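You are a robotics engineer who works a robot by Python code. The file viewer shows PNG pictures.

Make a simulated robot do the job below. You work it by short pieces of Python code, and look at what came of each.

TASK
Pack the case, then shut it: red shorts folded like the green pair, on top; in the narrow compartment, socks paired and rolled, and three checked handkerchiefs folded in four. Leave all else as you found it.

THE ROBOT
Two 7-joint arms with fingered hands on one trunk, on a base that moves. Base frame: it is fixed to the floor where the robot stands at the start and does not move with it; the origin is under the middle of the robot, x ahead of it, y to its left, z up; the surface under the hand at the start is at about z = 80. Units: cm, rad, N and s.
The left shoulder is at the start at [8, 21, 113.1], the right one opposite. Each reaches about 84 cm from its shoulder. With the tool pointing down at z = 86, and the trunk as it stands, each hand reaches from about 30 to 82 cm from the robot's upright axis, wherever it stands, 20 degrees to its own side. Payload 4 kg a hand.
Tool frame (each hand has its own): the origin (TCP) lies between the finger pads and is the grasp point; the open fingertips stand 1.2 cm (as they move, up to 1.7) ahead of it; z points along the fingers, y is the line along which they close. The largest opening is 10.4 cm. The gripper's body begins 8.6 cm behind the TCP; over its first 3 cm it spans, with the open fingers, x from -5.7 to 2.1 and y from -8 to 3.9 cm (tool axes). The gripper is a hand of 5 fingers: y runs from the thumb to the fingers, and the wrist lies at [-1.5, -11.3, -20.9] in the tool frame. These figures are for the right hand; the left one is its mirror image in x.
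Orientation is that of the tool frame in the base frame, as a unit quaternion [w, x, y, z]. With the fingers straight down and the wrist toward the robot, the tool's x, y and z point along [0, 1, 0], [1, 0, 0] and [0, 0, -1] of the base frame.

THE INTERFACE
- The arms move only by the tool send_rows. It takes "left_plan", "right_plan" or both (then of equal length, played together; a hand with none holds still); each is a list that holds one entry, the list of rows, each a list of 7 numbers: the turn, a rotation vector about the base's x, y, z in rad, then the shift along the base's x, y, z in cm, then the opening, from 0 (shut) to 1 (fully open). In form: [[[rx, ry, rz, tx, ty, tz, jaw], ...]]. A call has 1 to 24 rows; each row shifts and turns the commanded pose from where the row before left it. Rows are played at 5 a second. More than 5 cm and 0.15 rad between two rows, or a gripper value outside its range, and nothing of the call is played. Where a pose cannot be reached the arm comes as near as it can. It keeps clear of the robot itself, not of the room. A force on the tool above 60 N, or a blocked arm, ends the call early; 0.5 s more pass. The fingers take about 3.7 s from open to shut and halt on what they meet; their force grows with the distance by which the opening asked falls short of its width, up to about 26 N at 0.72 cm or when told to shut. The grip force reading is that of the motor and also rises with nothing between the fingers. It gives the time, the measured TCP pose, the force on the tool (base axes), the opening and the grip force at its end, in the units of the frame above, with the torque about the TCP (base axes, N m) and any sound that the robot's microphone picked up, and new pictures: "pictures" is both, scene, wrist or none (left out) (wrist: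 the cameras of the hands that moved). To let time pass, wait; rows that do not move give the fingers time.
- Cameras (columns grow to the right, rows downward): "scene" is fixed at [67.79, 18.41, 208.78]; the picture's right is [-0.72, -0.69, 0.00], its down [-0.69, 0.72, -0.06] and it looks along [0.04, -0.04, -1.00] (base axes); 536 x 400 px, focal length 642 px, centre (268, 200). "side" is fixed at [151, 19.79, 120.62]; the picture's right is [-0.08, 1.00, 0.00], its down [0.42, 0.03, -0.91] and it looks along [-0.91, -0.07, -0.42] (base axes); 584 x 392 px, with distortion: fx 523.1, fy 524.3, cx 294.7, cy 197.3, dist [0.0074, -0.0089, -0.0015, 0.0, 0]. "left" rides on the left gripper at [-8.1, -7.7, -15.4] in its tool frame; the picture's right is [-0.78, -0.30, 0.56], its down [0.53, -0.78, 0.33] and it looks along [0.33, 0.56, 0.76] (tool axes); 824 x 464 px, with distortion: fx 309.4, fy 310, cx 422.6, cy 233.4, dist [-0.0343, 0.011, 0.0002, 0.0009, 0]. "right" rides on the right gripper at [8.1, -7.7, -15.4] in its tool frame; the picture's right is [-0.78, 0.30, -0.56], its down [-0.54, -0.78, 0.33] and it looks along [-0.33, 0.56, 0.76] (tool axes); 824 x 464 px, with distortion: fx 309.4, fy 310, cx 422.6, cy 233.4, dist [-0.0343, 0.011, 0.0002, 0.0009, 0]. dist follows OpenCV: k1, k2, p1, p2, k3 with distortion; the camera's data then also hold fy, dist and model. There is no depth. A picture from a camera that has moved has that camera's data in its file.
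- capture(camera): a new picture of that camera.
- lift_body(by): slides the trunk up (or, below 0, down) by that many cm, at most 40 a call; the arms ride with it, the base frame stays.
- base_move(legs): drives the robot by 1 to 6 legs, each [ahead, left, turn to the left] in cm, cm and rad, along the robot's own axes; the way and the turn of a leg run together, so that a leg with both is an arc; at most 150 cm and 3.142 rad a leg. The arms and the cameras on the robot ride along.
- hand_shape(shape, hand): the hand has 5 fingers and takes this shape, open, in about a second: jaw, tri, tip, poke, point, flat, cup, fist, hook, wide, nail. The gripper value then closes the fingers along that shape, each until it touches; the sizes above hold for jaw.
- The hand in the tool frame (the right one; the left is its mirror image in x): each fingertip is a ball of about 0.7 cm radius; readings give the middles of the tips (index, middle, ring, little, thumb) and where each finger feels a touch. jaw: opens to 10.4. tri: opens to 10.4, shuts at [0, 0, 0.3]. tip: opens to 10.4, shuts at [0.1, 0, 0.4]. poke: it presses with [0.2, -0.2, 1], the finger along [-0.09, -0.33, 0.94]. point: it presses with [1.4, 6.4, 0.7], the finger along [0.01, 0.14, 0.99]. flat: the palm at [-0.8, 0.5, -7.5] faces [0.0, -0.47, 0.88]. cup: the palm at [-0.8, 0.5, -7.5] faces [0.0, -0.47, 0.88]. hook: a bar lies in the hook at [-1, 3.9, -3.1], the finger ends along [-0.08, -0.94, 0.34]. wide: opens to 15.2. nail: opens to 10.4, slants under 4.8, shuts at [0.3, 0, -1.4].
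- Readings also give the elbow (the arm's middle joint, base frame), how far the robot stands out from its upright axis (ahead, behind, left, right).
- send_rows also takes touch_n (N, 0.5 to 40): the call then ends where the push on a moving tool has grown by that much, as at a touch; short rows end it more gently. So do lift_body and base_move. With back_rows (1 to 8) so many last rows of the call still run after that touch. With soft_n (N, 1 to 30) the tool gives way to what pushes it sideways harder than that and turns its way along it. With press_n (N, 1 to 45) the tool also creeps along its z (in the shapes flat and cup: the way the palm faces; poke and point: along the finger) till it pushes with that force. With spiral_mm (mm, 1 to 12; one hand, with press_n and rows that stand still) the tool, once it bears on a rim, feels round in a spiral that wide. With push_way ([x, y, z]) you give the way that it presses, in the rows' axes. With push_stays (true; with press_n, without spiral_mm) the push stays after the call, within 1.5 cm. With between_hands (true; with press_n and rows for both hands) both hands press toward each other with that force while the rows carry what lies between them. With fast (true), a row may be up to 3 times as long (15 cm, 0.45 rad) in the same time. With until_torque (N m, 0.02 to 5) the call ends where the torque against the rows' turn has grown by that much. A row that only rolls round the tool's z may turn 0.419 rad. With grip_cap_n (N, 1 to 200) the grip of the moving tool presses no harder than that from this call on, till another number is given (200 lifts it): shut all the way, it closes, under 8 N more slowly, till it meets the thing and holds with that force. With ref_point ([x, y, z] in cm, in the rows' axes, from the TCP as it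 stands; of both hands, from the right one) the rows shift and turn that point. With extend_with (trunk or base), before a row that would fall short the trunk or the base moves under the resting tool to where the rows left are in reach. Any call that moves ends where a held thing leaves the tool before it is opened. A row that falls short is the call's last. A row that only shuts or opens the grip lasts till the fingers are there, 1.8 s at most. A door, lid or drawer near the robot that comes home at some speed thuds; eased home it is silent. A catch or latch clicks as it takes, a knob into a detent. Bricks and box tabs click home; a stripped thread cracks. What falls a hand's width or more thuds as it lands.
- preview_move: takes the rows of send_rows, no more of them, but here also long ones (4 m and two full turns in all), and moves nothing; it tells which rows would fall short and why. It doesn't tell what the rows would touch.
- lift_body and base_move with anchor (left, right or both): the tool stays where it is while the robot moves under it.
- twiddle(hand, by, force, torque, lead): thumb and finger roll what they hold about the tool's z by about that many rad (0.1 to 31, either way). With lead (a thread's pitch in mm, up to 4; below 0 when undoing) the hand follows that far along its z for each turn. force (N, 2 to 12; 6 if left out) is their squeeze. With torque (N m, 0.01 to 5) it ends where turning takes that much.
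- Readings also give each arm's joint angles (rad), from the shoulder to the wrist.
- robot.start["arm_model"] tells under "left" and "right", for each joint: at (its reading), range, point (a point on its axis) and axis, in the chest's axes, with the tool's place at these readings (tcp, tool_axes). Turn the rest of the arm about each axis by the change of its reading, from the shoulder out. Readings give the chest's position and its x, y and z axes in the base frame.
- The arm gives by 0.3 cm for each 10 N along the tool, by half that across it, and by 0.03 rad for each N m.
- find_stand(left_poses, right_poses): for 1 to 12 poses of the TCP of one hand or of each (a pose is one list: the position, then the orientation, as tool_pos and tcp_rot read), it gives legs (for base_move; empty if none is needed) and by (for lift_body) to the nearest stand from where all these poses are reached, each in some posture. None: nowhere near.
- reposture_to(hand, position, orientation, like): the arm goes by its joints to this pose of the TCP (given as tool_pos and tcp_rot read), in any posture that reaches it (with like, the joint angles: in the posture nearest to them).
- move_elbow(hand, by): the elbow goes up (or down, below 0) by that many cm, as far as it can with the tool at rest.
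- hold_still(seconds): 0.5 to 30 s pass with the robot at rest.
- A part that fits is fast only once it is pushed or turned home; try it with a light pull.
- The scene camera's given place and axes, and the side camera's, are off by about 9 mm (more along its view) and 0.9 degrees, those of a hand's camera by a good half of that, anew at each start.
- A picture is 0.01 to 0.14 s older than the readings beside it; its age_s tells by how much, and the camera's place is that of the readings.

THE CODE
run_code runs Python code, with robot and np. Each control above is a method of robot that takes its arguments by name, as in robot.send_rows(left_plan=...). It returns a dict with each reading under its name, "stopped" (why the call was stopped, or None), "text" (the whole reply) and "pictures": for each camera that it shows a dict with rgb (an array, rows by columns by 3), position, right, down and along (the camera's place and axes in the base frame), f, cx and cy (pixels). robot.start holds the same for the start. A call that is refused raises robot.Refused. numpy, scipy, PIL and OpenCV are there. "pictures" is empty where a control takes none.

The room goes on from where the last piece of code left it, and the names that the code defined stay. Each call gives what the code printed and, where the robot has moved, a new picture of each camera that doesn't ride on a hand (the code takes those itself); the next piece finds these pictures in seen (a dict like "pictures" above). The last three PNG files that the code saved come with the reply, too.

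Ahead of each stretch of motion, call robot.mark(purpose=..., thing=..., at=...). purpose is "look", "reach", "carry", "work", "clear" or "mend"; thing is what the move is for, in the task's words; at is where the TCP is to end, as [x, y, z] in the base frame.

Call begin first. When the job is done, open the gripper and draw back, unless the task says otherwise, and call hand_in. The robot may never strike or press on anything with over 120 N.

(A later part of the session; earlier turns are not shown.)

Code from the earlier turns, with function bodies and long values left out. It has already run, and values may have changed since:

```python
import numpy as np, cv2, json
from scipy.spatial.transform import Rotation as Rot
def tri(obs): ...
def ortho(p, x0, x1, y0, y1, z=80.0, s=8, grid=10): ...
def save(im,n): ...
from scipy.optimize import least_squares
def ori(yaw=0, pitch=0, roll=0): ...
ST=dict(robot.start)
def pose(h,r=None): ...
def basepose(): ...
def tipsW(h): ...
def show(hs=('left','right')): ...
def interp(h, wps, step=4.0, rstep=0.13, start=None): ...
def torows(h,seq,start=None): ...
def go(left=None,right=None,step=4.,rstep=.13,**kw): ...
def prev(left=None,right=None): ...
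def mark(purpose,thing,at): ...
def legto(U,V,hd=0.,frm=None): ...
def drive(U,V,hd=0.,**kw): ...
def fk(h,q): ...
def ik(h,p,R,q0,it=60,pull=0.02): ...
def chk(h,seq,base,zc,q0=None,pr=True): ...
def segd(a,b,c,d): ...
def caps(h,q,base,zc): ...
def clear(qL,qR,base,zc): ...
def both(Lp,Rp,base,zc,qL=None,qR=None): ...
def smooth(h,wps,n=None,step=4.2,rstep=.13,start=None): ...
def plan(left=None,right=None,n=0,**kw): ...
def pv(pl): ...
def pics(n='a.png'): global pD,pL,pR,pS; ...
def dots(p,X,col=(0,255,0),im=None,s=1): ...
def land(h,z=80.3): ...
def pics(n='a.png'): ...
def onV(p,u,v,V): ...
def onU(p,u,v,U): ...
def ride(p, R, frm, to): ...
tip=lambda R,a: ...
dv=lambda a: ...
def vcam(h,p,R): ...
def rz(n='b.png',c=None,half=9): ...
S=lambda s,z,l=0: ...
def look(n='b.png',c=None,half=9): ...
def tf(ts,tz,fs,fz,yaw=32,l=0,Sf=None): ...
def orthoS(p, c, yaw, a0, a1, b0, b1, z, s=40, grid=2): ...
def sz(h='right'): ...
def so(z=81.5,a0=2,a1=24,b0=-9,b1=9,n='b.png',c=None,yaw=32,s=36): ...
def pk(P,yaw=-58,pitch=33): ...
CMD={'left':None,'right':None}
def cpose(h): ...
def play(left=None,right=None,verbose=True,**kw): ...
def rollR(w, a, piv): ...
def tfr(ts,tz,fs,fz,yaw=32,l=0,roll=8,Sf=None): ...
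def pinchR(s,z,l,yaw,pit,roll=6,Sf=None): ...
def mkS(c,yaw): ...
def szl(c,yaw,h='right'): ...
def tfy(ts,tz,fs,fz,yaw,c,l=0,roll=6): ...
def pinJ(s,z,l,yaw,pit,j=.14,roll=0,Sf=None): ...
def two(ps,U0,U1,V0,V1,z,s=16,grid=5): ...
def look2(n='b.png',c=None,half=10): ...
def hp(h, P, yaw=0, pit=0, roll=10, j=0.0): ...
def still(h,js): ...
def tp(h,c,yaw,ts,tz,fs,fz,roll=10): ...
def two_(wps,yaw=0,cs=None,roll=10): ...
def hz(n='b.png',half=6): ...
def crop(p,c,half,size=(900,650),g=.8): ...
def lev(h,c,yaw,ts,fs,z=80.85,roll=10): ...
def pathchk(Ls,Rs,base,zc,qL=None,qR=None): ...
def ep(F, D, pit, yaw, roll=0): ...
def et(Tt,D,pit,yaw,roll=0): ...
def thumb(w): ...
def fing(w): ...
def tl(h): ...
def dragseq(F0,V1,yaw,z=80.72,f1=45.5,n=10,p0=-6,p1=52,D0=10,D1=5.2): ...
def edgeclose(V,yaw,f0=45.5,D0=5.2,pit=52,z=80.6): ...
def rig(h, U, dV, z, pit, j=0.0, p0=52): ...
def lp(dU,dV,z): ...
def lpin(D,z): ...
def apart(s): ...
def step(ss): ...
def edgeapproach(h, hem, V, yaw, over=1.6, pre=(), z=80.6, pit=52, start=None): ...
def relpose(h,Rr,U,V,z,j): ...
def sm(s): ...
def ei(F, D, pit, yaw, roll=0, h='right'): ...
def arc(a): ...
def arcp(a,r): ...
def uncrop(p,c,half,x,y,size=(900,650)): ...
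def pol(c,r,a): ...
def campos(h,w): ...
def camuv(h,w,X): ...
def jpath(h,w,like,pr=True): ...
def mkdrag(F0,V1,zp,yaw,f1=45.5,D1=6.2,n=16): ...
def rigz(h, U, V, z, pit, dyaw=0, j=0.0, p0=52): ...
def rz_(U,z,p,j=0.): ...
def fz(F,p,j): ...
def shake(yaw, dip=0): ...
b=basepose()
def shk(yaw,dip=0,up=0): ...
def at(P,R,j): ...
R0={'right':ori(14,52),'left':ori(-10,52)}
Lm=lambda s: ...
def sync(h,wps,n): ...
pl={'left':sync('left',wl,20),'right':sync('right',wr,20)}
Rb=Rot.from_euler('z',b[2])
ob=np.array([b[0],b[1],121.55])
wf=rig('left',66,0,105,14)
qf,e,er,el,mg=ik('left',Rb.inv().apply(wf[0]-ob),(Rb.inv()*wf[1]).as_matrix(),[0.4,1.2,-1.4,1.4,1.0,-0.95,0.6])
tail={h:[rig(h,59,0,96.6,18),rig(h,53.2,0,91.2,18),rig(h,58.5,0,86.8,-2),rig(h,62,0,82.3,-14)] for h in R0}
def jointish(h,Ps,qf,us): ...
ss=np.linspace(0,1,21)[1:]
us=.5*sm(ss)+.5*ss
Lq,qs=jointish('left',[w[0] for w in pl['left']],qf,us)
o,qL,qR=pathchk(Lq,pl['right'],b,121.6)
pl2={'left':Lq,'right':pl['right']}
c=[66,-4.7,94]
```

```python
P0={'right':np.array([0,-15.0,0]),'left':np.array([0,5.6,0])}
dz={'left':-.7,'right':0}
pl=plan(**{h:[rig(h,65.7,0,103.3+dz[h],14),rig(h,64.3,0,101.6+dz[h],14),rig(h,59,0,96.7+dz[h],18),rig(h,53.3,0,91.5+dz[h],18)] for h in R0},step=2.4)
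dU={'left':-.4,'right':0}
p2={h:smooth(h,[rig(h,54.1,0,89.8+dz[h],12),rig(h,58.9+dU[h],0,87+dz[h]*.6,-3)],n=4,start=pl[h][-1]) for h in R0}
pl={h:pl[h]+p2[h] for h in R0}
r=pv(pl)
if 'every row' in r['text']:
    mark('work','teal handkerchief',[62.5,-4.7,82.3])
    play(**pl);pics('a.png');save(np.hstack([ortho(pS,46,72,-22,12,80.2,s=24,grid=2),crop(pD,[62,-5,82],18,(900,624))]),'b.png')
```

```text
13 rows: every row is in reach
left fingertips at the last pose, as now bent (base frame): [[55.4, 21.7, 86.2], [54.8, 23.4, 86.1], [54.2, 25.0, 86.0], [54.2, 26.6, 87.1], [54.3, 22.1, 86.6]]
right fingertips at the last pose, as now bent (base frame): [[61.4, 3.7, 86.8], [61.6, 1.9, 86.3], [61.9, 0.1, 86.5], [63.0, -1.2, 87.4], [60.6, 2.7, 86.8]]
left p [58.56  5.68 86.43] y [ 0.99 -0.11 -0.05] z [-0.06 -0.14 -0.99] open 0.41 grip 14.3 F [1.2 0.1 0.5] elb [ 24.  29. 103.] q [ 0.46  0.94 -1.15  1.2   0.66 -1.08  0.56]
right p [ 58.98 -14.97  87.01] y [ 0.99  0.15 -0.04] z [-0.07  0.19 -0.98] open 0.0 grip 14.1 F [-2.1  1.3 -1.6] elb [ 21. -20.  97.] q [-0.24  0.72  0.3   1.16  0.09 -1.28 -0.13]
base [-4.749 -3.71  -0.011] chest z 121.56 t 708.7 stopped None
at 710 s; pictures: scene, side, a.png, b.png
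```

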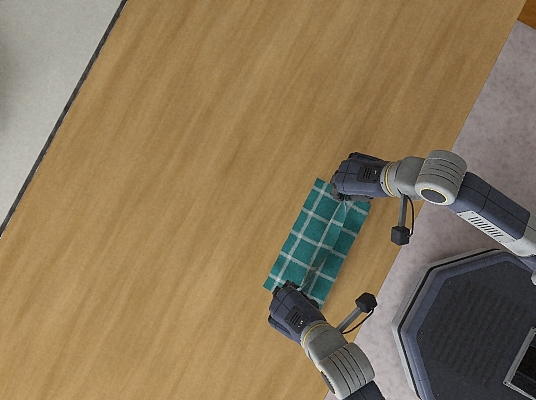

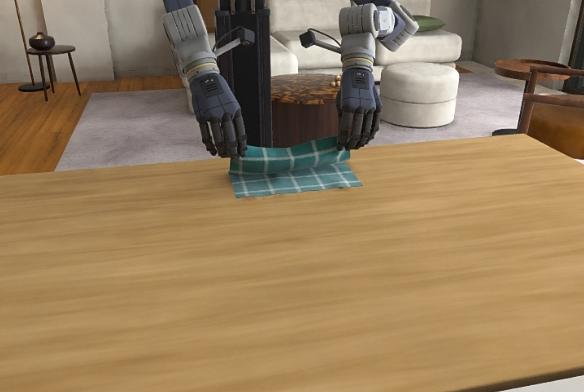

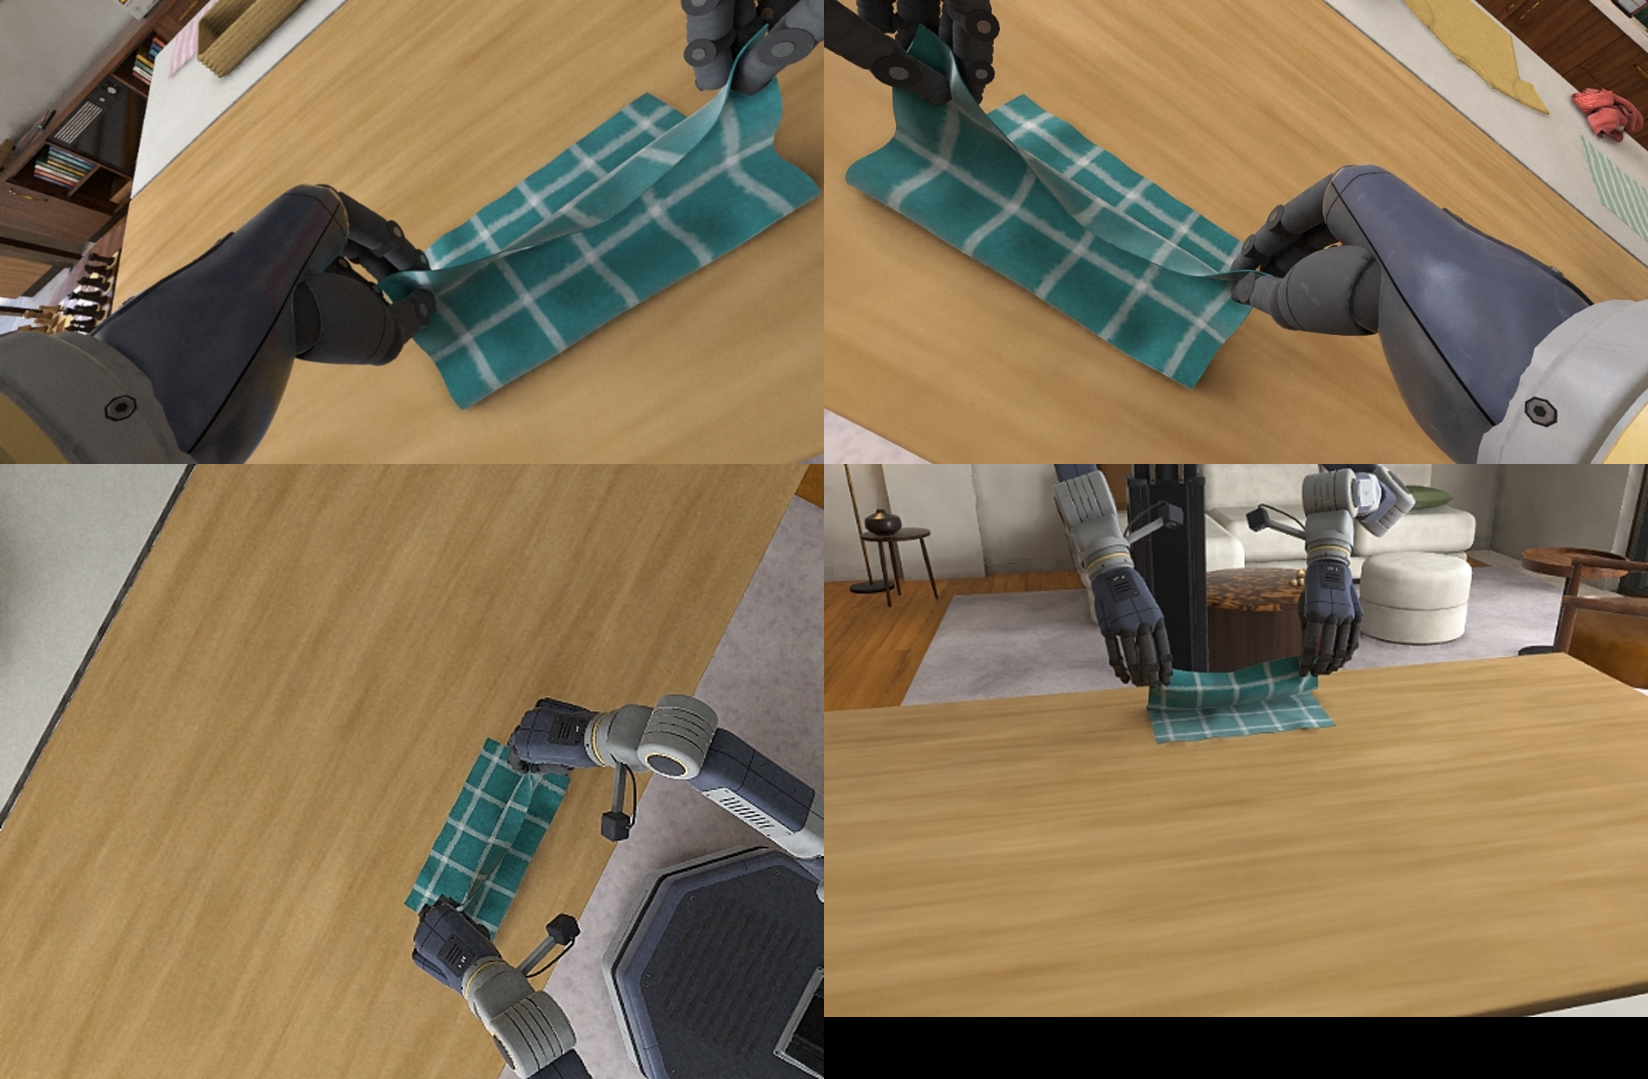

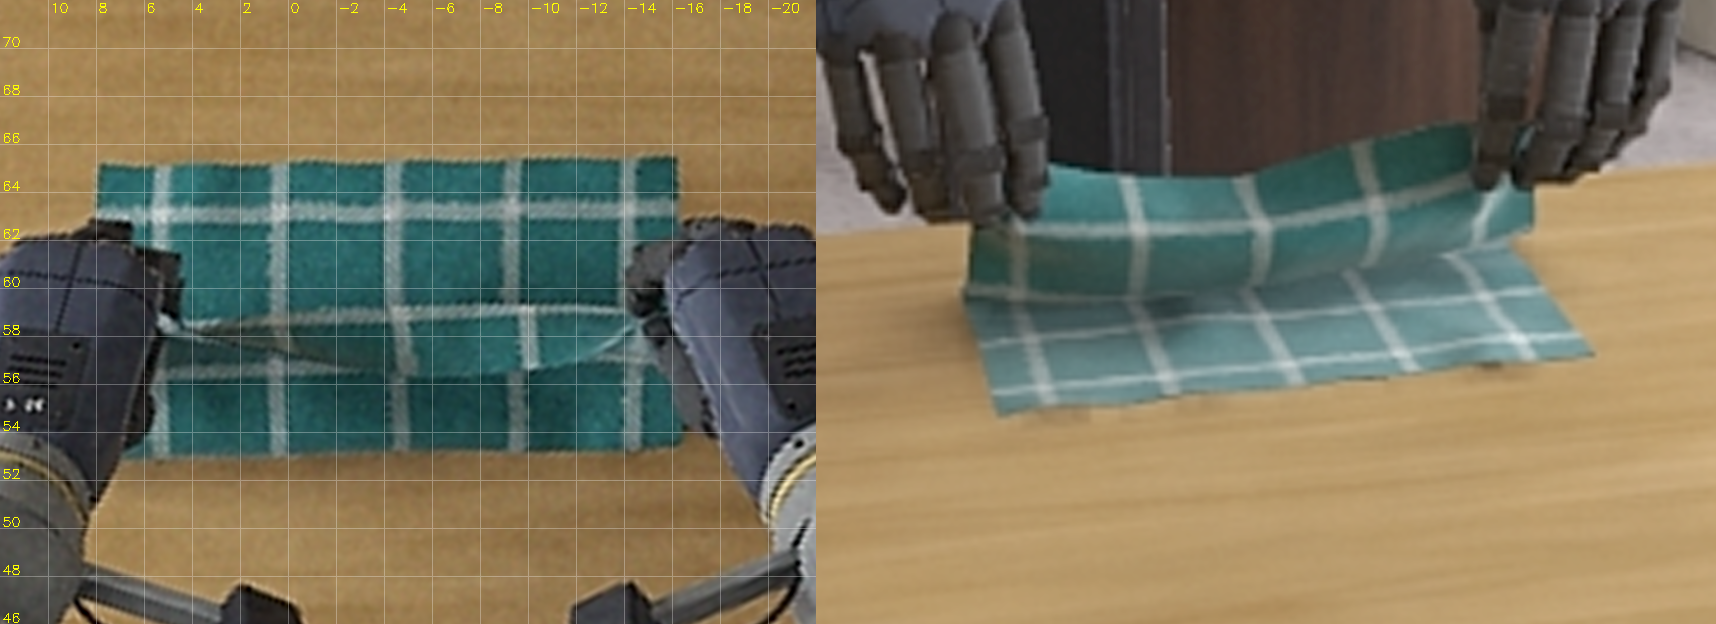

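```python
Vs={'left':.6,'right':.3};Ue={'left':62.3,'right':63.3}
pl=plan(**{h:[rig(h,Ue[h]-1.2,Vs[h],84.6,-11),rig(h,Ue[h],Vs[h],82.3,-18)] for h in R0},step=1.8)
n=len(pl['left'])
for h in R0:
    for i in range(1,9):
        j=.055*i;D=j*10.4
        pl[h].append(rig(h,Ue[h]+D*.45,Vs[h]+(-.06*D if h=='left' else .06*D),82.3+.14*D,-18+1.4*i,j))
    pl[h]+=[rig(h,Ue[h]+2,Vs[h],z,-4,.46) for z in(84.7,86.5)]
r=pv(pl)
if 'every row' in r['text']:
    play(left=pl['left'][:n],right=pl['right'][:n],verbose=False)
    pics('a.png');save(np.hstack([ortho(pS,46,72,-22,12,80.2,s=24,grid=2),crop(pD,[62,-5,82],18,(900,624))]),'b.png')
```

```text
14 rows: every row is in reach
left fingertips at the last pose, as now bent (base frame): [[60.8, 23.8, 86.3], [60.1, 25.5, 86.1], [59.6, 27.2, 86.1], [59.6, 28.8, 87.2], [59.7, 24.3, 86.6]]
right fingertips at the last pose, as now bent (base frame): [[67.4, 5.8, 86.2], [67.6, 4.0, 85.8], [67.9, 2.2, 86.0], [69.0, 0.9, 86.9], [66.6, 4.9, 86.3]]
at 717 s; pictures: scene, side, a.png, b.png
```

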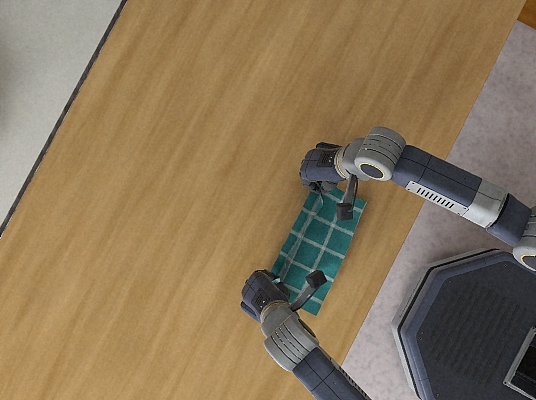

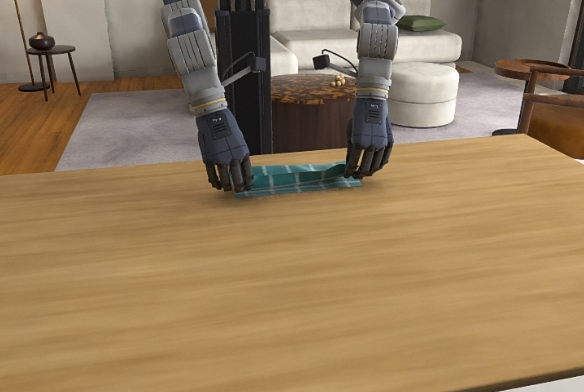

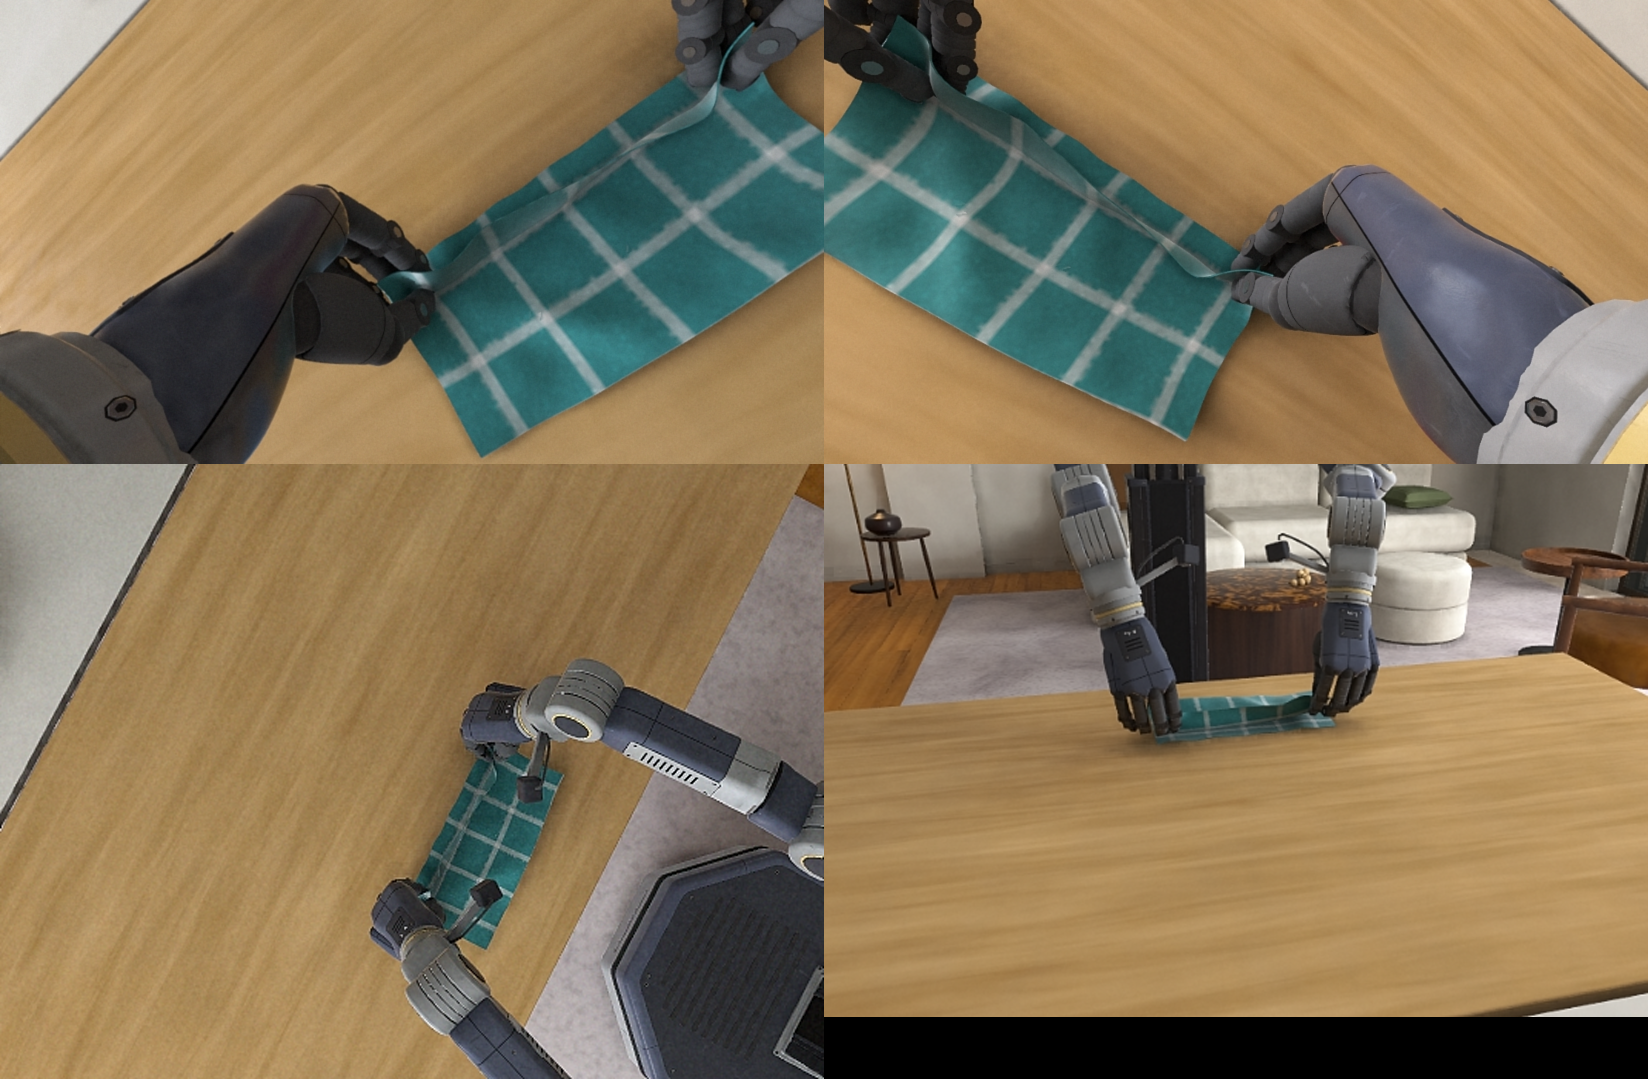

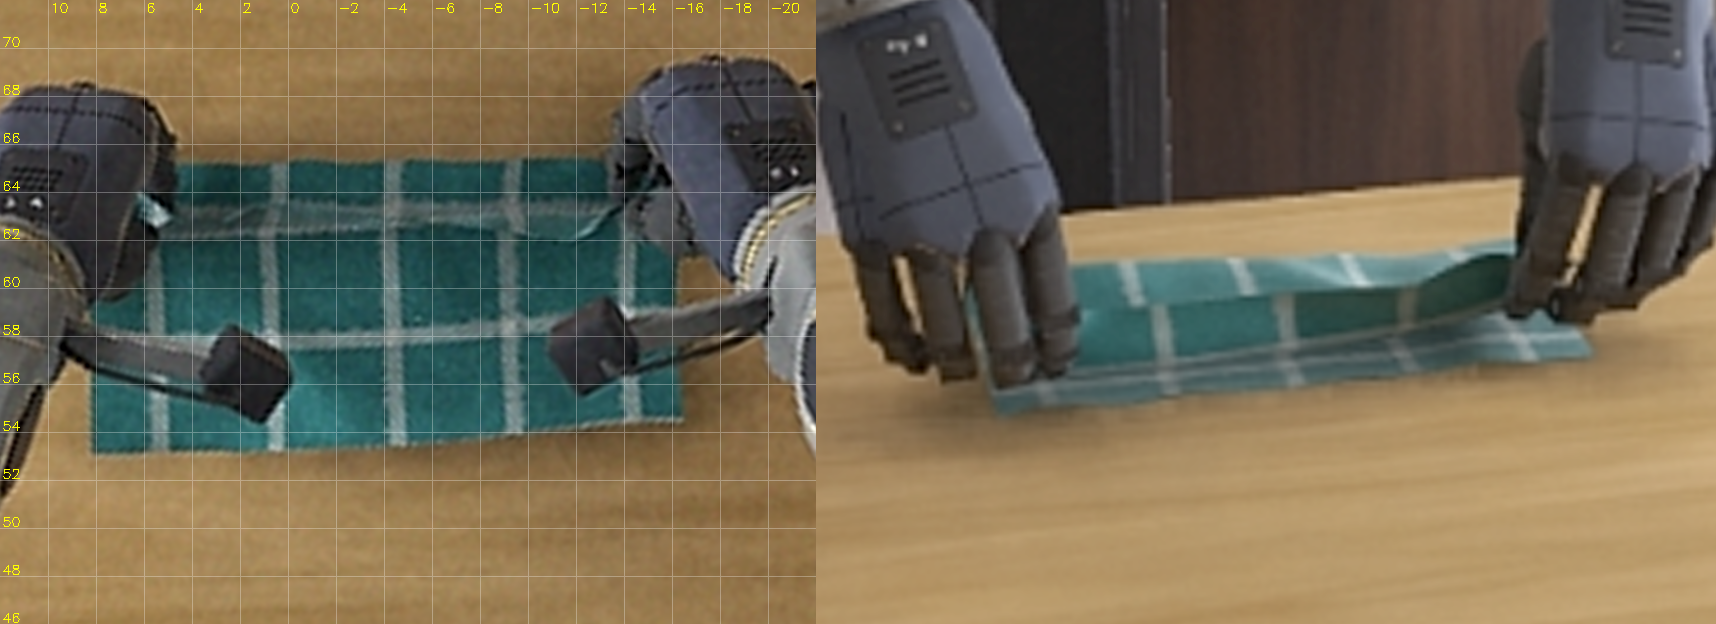

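```python
Ue={'left':62.75,'right':62.5};pl={}
for h in R0:
    pl[h]=[rig(h,Ue[h],Vs[h]-.15,82.2,-19)]
    for i in range(1,9):
        j=.055*i;D=j*10.4
        pl[h].append(rig(h,Ue[h]+D*.45,Vs[h]-.15+(-.06*D if h=='left' else .06*D),82.2+.14*D,-19+1.5*i,j))
    pl[h]+=[rig(h,Ue[h]+2,Vs[h],z,-4,.46) for z in(84.7,86.5)]
r=pv(pl)
if 'every row' in r['text']:
    mark('clear','teal handkerchief',[64.6,-4.3,86.5])
    play(**pl);pics('a.png');save(two([pL,pR],48,72,-20,12,80.4,s=26,grid=2),'b.png')
```

```text
11 rows: every row is in reach
left fingertips at the last pose, as now bent (base frame): [[61.2, 24.0, 86.2], [60.6, 25.7, 86.1], [60.1, 27.3, 86.1], [60.0, 28.9, 87.1], [60.2, 24.5, 86.6]]
right fingertips at the last pose, as now bent (base frame): [[66.7, 5.6, 86.3], [66.8, 3.8, 85.8], [67.1, 2.0, 86.0], [68.3, 0.6, 86.9], [65.9, 4.6, 86.3]]
left p [64.76  6.22 86.54] y [ 0.99 -0.1  -0.07] z [-0.08 -0.14 -0.99] open 4.73 grip 0.0 F [-0.5  1.2  0.5] elb [ 28.  26. 106.] q [ 0.29  1.09 -1.08  0.83  0.82 -0.97  0.41]
right p [ 64.43 -14.69  86.55] y [ 0.99  0.15 -0.06] z [-0.09  0.19 -0.98] open 4.75 grip 0.1 F [ 0.3  0.4 -0.4] elb [ 25. -21. 101.] q [-0.19  0.91  0.28  0.81  0.06 -1.15 -0.14]
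base [-4.749 -3.71  -0.011] chest z 121.58 t 719.9 stopped None
at 720 s; pictures: scene, side, a.png, b.png
```

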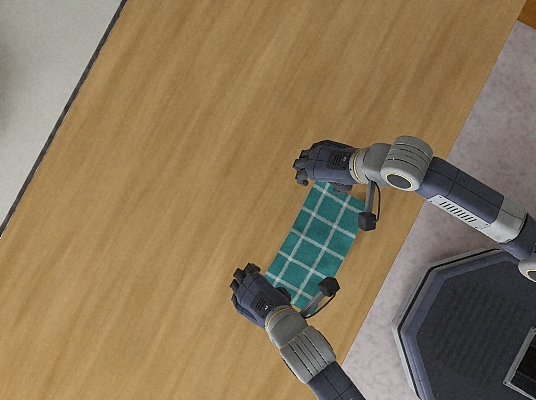

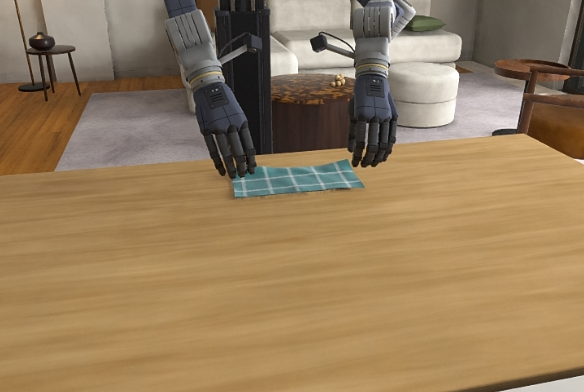

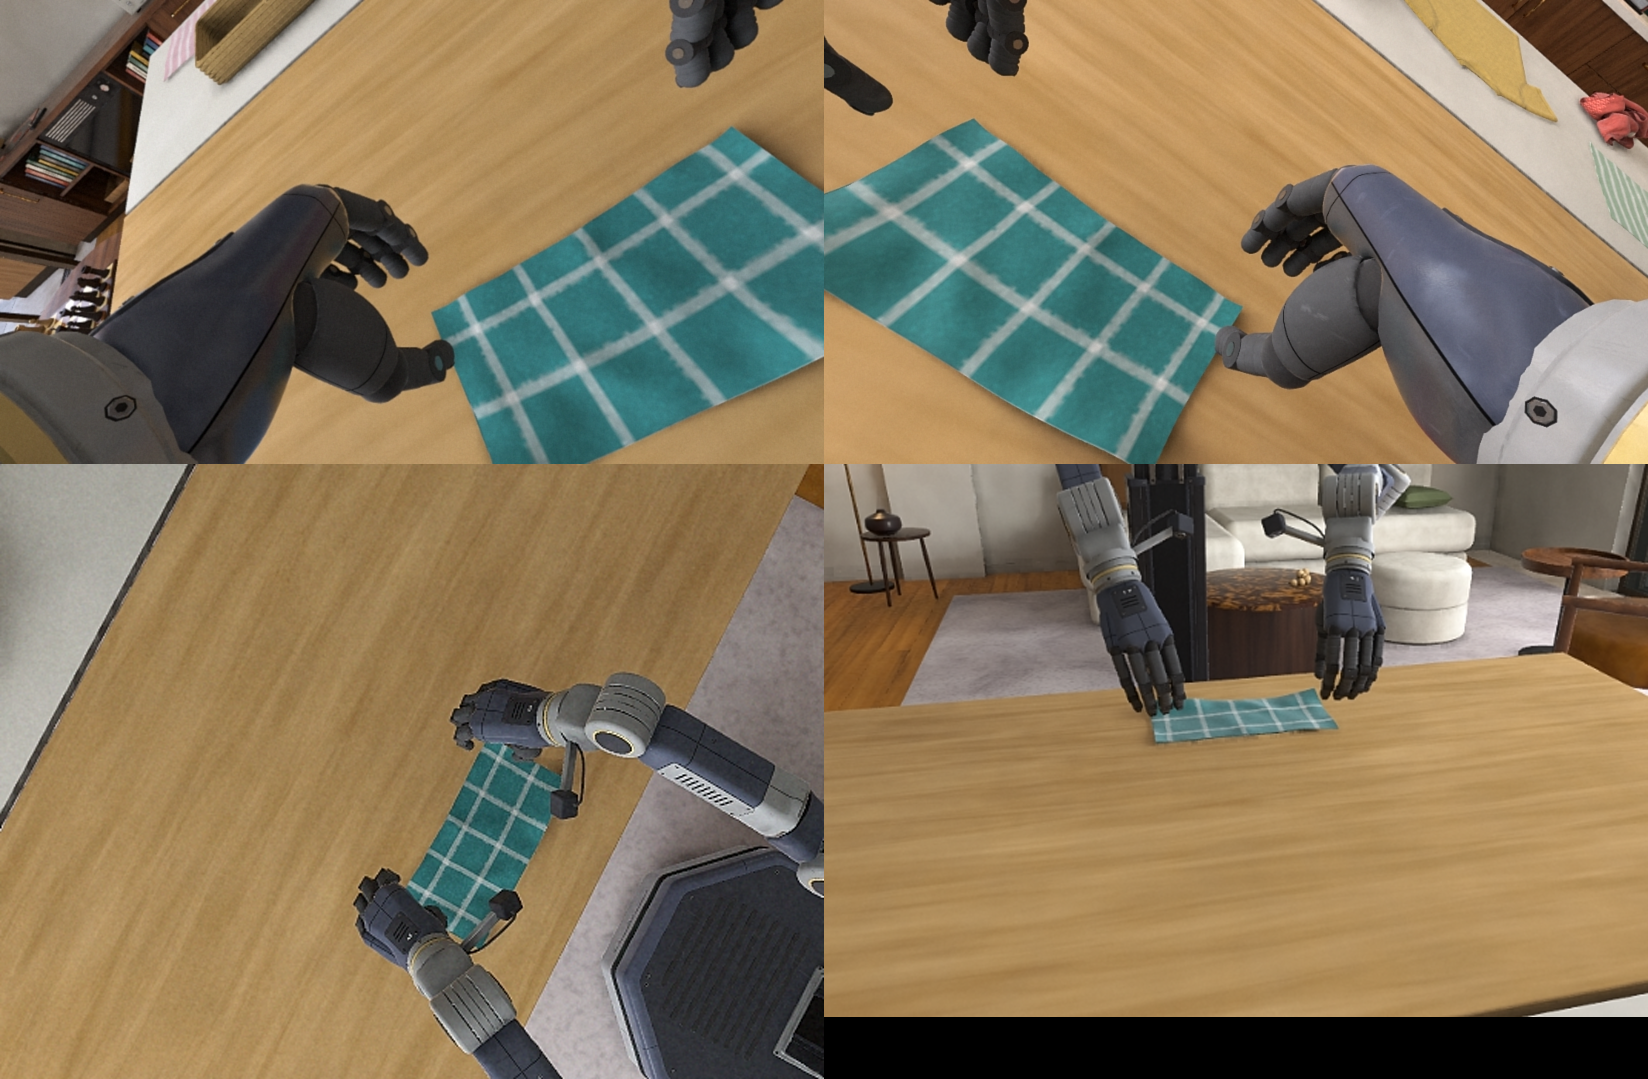

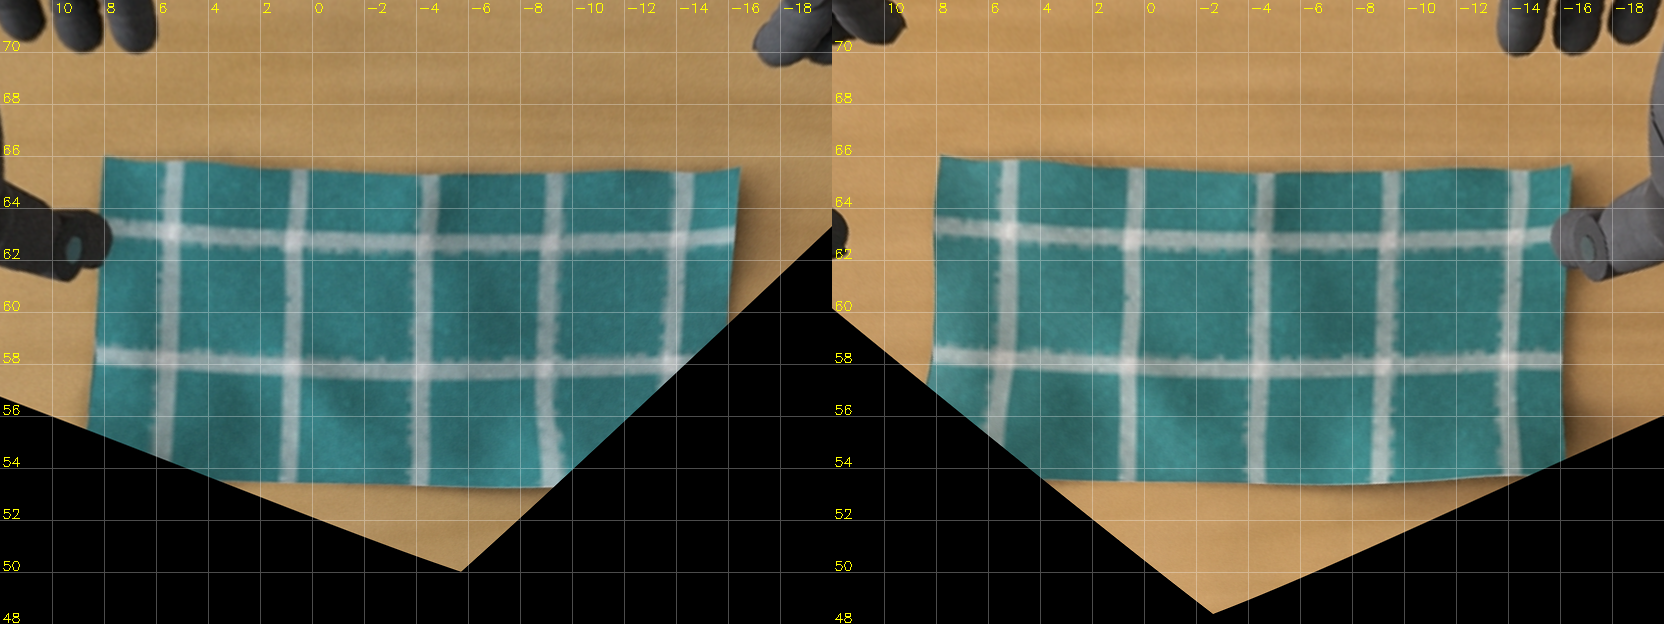

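```python
a0=np.array([59.7,5.2]);b0=np.array([59.5,-12.8]);Vc=-8.5
ln=np.linalg.norm(a0-b0);c0=(a0+b0)/2;c1=np.array([45.5+ln/2,Vc]);th0=np.arctan2(a0[0]-b0[0],a0[1]-b0[1])
N=18;L=[];R_=[]
for i in range(N+1):
    s=min(i/14,1);u=.5*sm(s)+.5*s;th=th0+(np.pi/2-th0)*u;c=c0+(c1-c0)*u;e_=np.array([np.sin(th),np.cos(th)]);d_=e_*(ln/2+.1*u)
    k=np.clip((i-8)/(N-8),0,1)
    L.append(et([*(c+d_+e_*(1.1*k+.3*u)),80.68],3.4,20,-8-20*u))
    R_.append(ei([*(c-d_),80.58],8-2.8*np.clip((i-12)/(N-12),0,1),-8+60*k,48-36*u,-8*(1-k)))
print([thumb(w).round(1).tolist() for w in R_[6:]])
pl=plan(left=[et([*a0,83.8],3.4,18,-8),et([*a0,81.8],3.4,20,-8)],right=[ei([*b0,84.2],7.5,-8,44,-5),ei([*b0,81.6],8,-8,48,-8)])
full={'left':pl['left']+[et([*a0,81],3.4,20,-8)]+L,'right':pl['right']+[ei([*b0,80.9],8,-8,48,-8)]+R_}
o,_,qR=pathchk(full['left'],full['right'],basepose(),121.6);print(o[:,[0,3,4,5,6]].T,qR.round(2))
r=pv(full)
```

```text
[[45.7, -17.7, 81.8], [44.1, -17.0, 81.8], [42.5, -16.1, 81.8], [41.1, -15.1, 81.0], [40.0, -14.1, 80.2], [39.2, -13.0, 79.3], [38.7, -12.1, 78.5], [39.0, -11.1, 77.9], [39.4, -10.4, 77.4], [40.1, -10.2, 77.0], [40.9, -10.1, 76.7], [41.6, -9.9, 76.6], [42.3, -9.8, 76.5]]
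[[  0.     0.     0.     0.     0.     0.     0.     0.     0.     0.     0.     0.     0.     0.     0.     0.     0.     0.     0.     0.     0.     0.     0.     0.     0.     0.     0.  ]
 [  0.     0.     0.     0.     0.     0.     0.     0.     0.     0.     0.     0.     0.     0.     0.     0.     0.     0.     0.     0.     0.     0.     0.     0.     0.     0.     0.  ]
 [  0.8    0.75   0.7    0.67   0.66   0.66   0.75   0.78   0.8    0.8    0.8    0.8    0.79   0.78   0.76   0.73   0.7    0.78   0.85   0.81   0.8    0.82   0.86   0.83   0.81   0.81   0.84]
 [100.74  99.73  99.01  98.56  98.41  98.59  98.08  98.2   98.44  98.14  97.79  97.45  97.14  96.85  96.55  96.22  95.85  93.43  91.61  91.1   91.53  92.17  92.78  93.11  93.32  93.3   93.03]
 [  6.5    6.19   6.11   6.24   6.58   7.12   7.69   7.72   7.72   7.71   7.74   7.84   8.04   7.37   6.19   5.04   3.97   3.92   4.2    4.75   5.48   6.08   6.71   7.35   7.97   8.57   9.1 ]] [ 0.56 -0.31 -0.67  1.39 -0.32  0.4   0.1 ]
27 rows: every row is in reach
left fingertips at the last pose, as now bent (base frame): [[69.0, 9.1, 82.3], [69.3, 10.7, 82.3], [69.6, 12.4, 82.7], [69.6, 13.9, 83.9], [63.3, 10.9, 80.2]]
right fingertips at the last pose, as now bent (base frame): [[46.2, 5.1, 81.1], [47.1, 3.6, 81.0], [47.7, 2.0, 81.3], [47.6, 0.3, 82.1], [43.1, 2.7, 76.2]]
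at 720 s; pictures: scene, side
```

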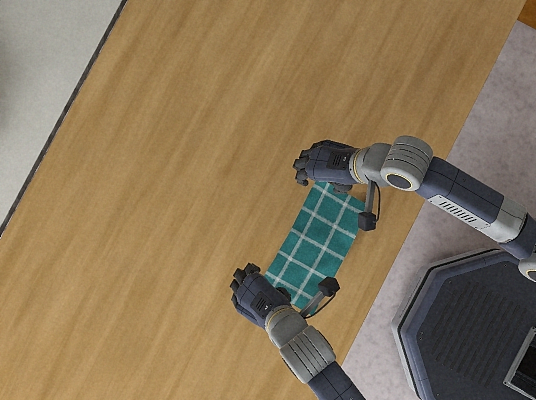

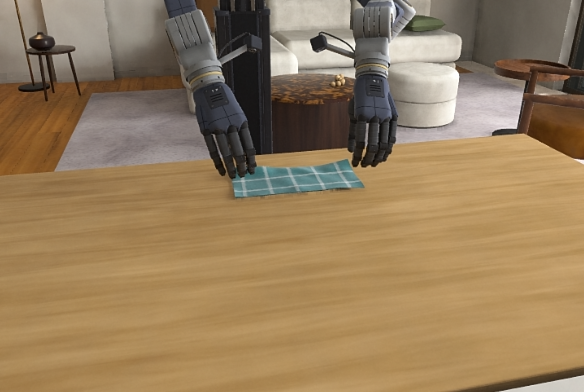

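```python
mark('work','teal handkerchief',[43.7,-8.9,79])
play(**full);print(tipsW('right').round(2))
pics('a.png');save(np.hstack([ortho(pS,36,76,-24,10,80.3,s=18,grid=2),crop(pR,[44,-9,79.5],9,(900,720))]),'b.png')
```

```text
left p [66.24 -9.36 81.94] y [ 0.83 -0.44  0.34] z [ 0.3  -0.16 -0.94] open 1.97 grip 0.0 F [-1.8  1.3  4.9] elb [ 29.  19. 105.] q [ 0.04  1.03 -1.36  0.66  0.59 -0.32  0.56]
right p [43.6  -9.46 78.82] y [0.6  0.12 0.79] z [ 0.77  0.17 -0.61] open 3.86 grip 0.1 F [0.4 0.2 0.2] elb [ -3. -30.  92.] q [-0.7  -0.22  0.14  1.38 -2.4  -0.5   2.51]
base [-4.749 -3.71  -0.011] chest z 121.53 t 726.4 stopped None
[[ 45.45  -8.4   80.84]
 [ 45.85 -10.22  80.71]
 [ 45.67 -11.84  80.86]
 [ 45.25 -13.51  81.66]
 [ 42.41  -9.73  76.72]]
at 727 s; pictures: scene, side, a.png, b.png
```

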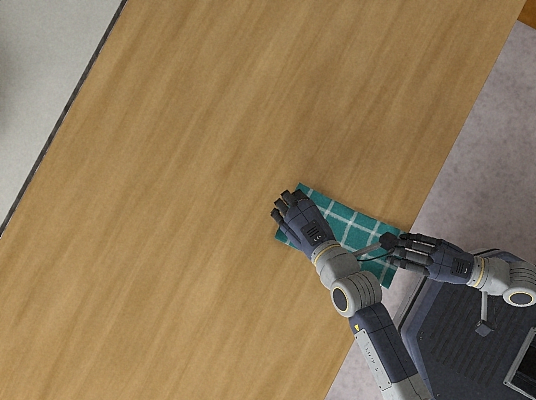

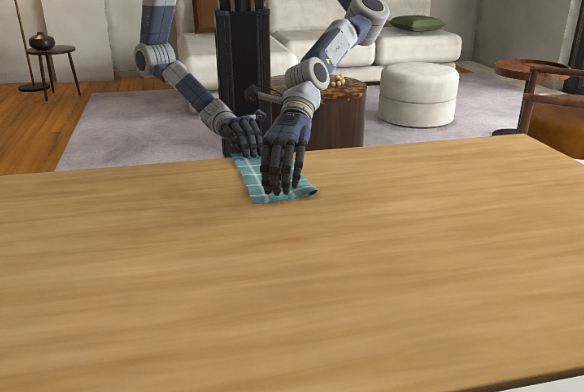

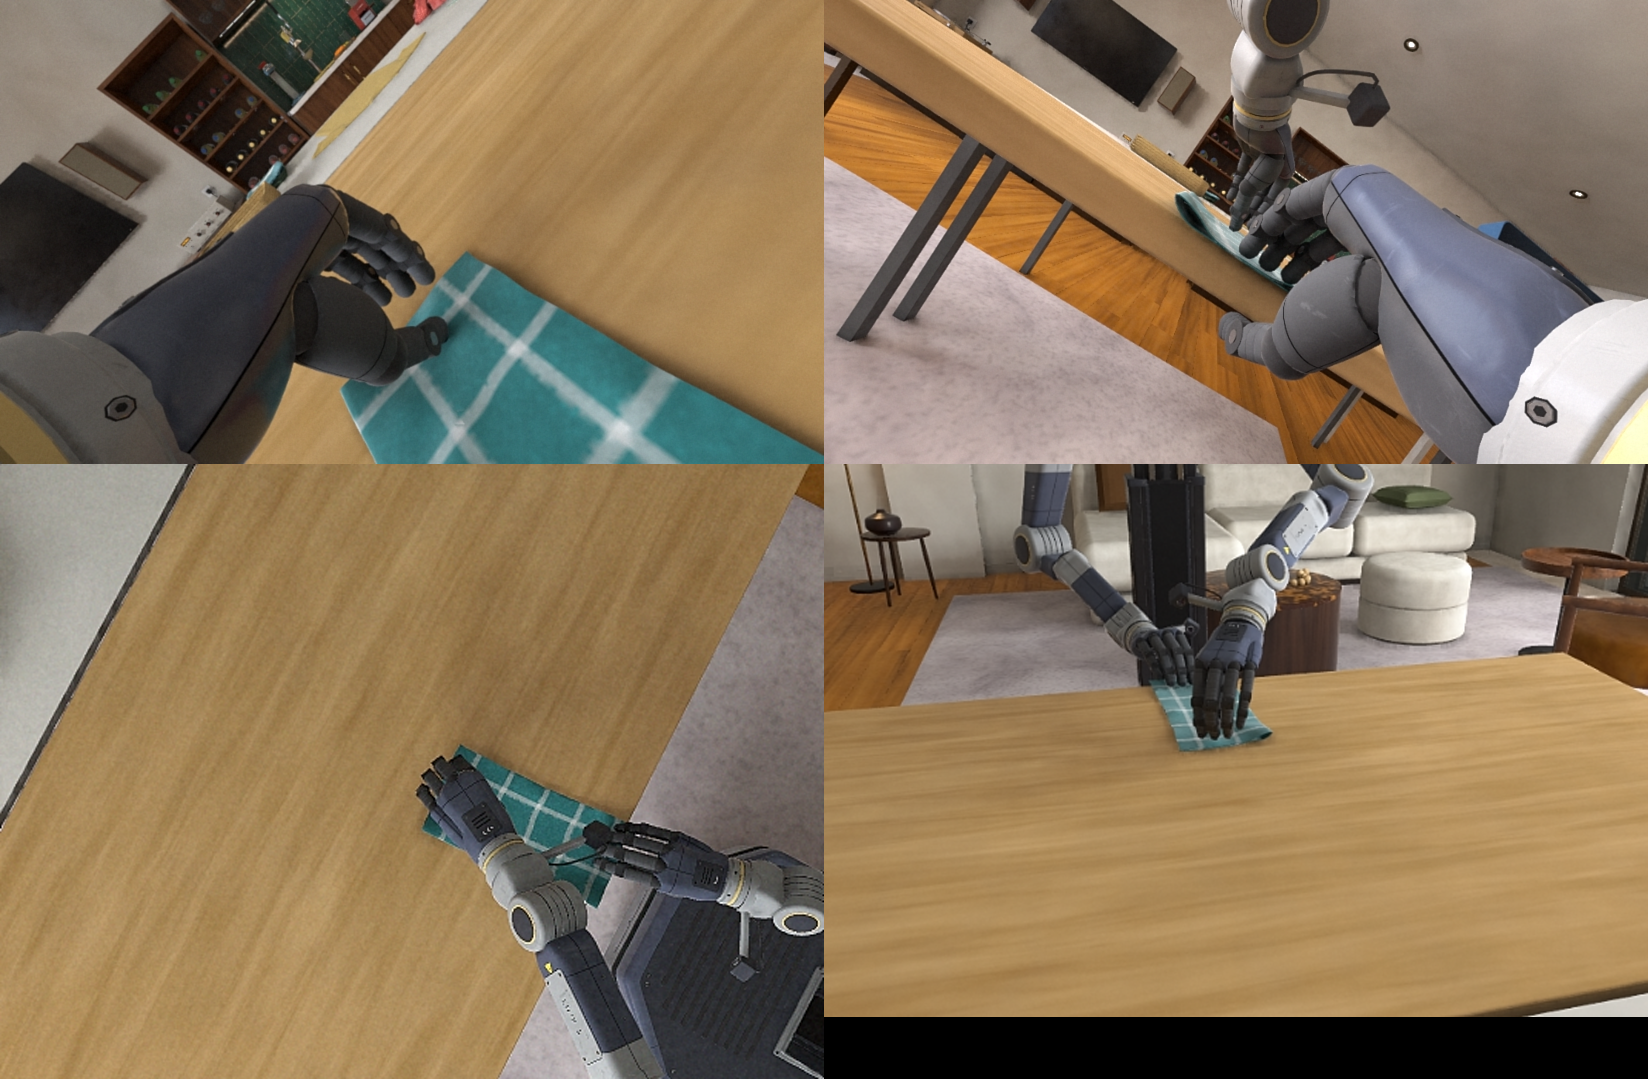

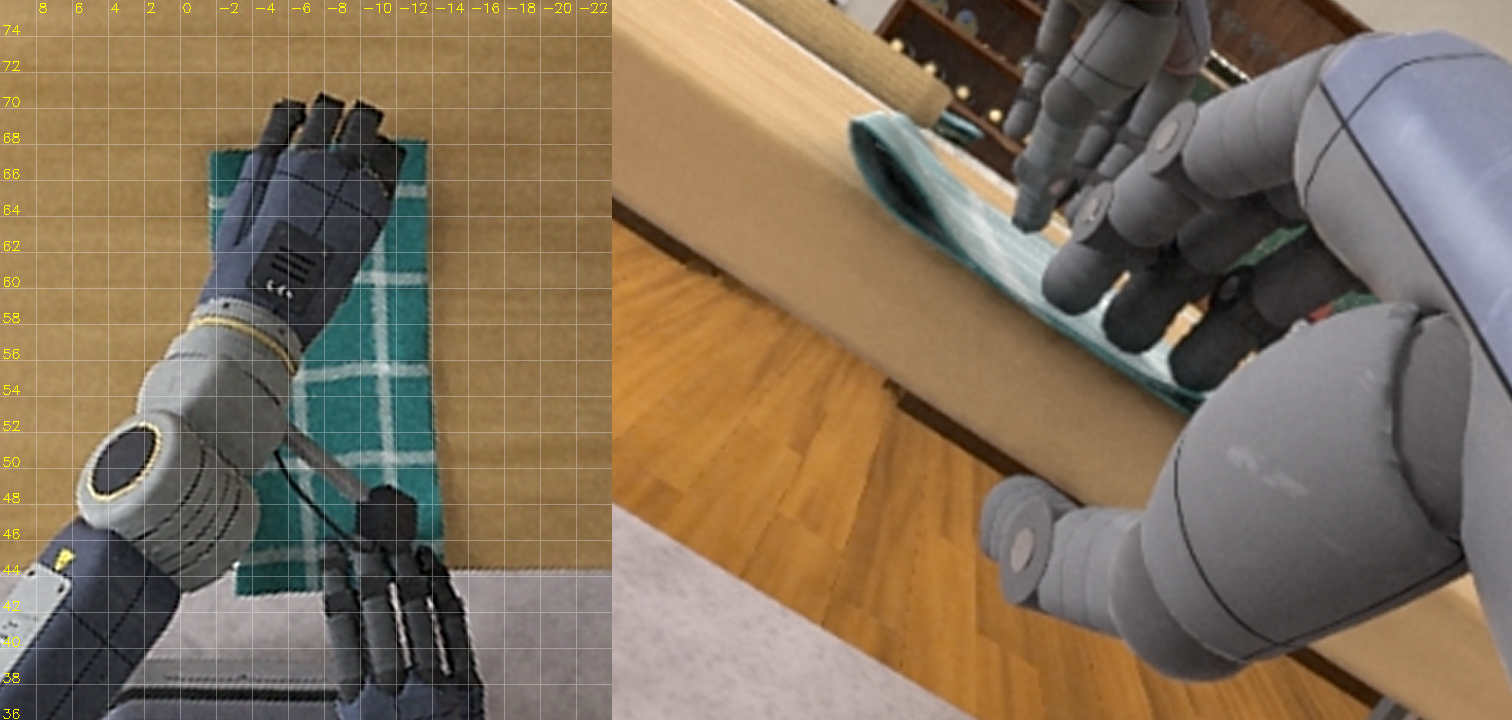

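```python
Vp=-9.0;h='right'
cR=edgeclose(Vp,12,z=80.6)
L=smooth('left',[et([64.9,-8.4,83],3.4,19,-28),([65,2,88.5],ori(-29,12),.2),([60,14,90],ori(-32,5),.3)],n=len(cR))
o,_,_=pathchk(L,cR,basepose(),121.6);print(o[:,6])
r=pv({'left':L,'right':cR})
if 'every row' in r['text']:
    mark('reach','teal handkerchief',cR[-1][0])
    CMD['right']=None
    play(left=L,right=cR,grip_cap_n=14);print(tl('right'))
    R0['right']=pose('right')[1];P0['right']=pose('right')[0]
    pl=plan(right=[rig(h,42.0,0,82,50),rig(h,44.8,.2,87,34),rig(h,51.5,.5,89.9,14),rig(h,57.5,.8,87.6,-3)],step=2.8)
    r=pv({'right':pl['right']+[rig(h,60.5,.8,85,-11),rig(h,61.7,.8,82.6,-19)]})
    if 'every row' in r['text']:
        mark('work','teal handkerchief',[61.7,-8.3,82.6])
        play(**pl)
    pics('a.png');save(np.hstack([ortho(pS,44,72,-22,6,80.4,s=24,grid=2),crop(pD,[60,-8,82],12,(900,672))]),'b.png')
```

```text
[11.13 12.64 14.38 16.33 18.21 19.54 20.47 21.55 22.68]
9 rows: every row is in reach
left fingertips at the last pose, as now bent (base frame): [[54.9, 29.8, 89.4], [55.4, 31.4, 89.4], [55.9, 33.0, 89.8], [56.4, 34.5, 91.0], [51.7, 31.2, 89.2]]
right fingertips at the last pose, as now bent (base frame): [[45.7, 5.2, 82.4], [46.6, 3.8, 82.5], [47.1, 2.1, 82.6], [47.0, 0.3, 83.5], [43.1, 3.1, 78.5]]
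left p [59.89 13.93 90.08] y [ 0.84 -0.53  0.09] z [ 0.08 -0.05 -1.  ] open 2.98 grip 0.1 F [0.1 1.2 1.4] elb [ 23.  37. 110.] q [ 0.74  1.2  -1.47  1.2   1.3  -0.79 -0.15]
right p [43.47 -9.11 80.75] y [0.6  0.13 0.79] z [ 0.77  0.16 -0.61] open 0.0 grip 14.0 F [-0.7 -0.7  4.2] elb [ -4. -30.  92.] q [-0.65 -0.24  0.09  1.47 -2.31 -0.46  2.39]
base [-4.749 -3.71  -0.011] chest z 121.59 t 729.0 stopped None
[[ 0.54  0.58  0.5 ]
 [-1.12  0.48  0.55]
 [-2.77  0.02  0.12]
 [-4.38  0.19 -1.11]
 [-0.02 -0.98  0.44]]
10 rows: every row is in reach
right fingertips at the last pose, as now bent (base frame): [[61.7, 10.4, 81.8], [62.2, 9.0, 81.6], [62.4, 7.3, 81.8], [63.7, 5.8, 82.6], [60.6, 9.3, 82.3]]
right p [57.59 -8.29 87.41] y [ 0.99  0.13 -0.05] z [-0.07  0.16 -0.98] open 0.0 grip 14.0 F [-0.7  1.7 -0.5] elb [ 20. -19.  97.] q [-0.34  0.7   0.16  1.19  0.01 -1.28  0.09]
base [-4.749 -3.71  -0.011] chest z 121.59 t 731.7 stopped None
at 732 s; pictures: scene, side, a.png, b.png
```

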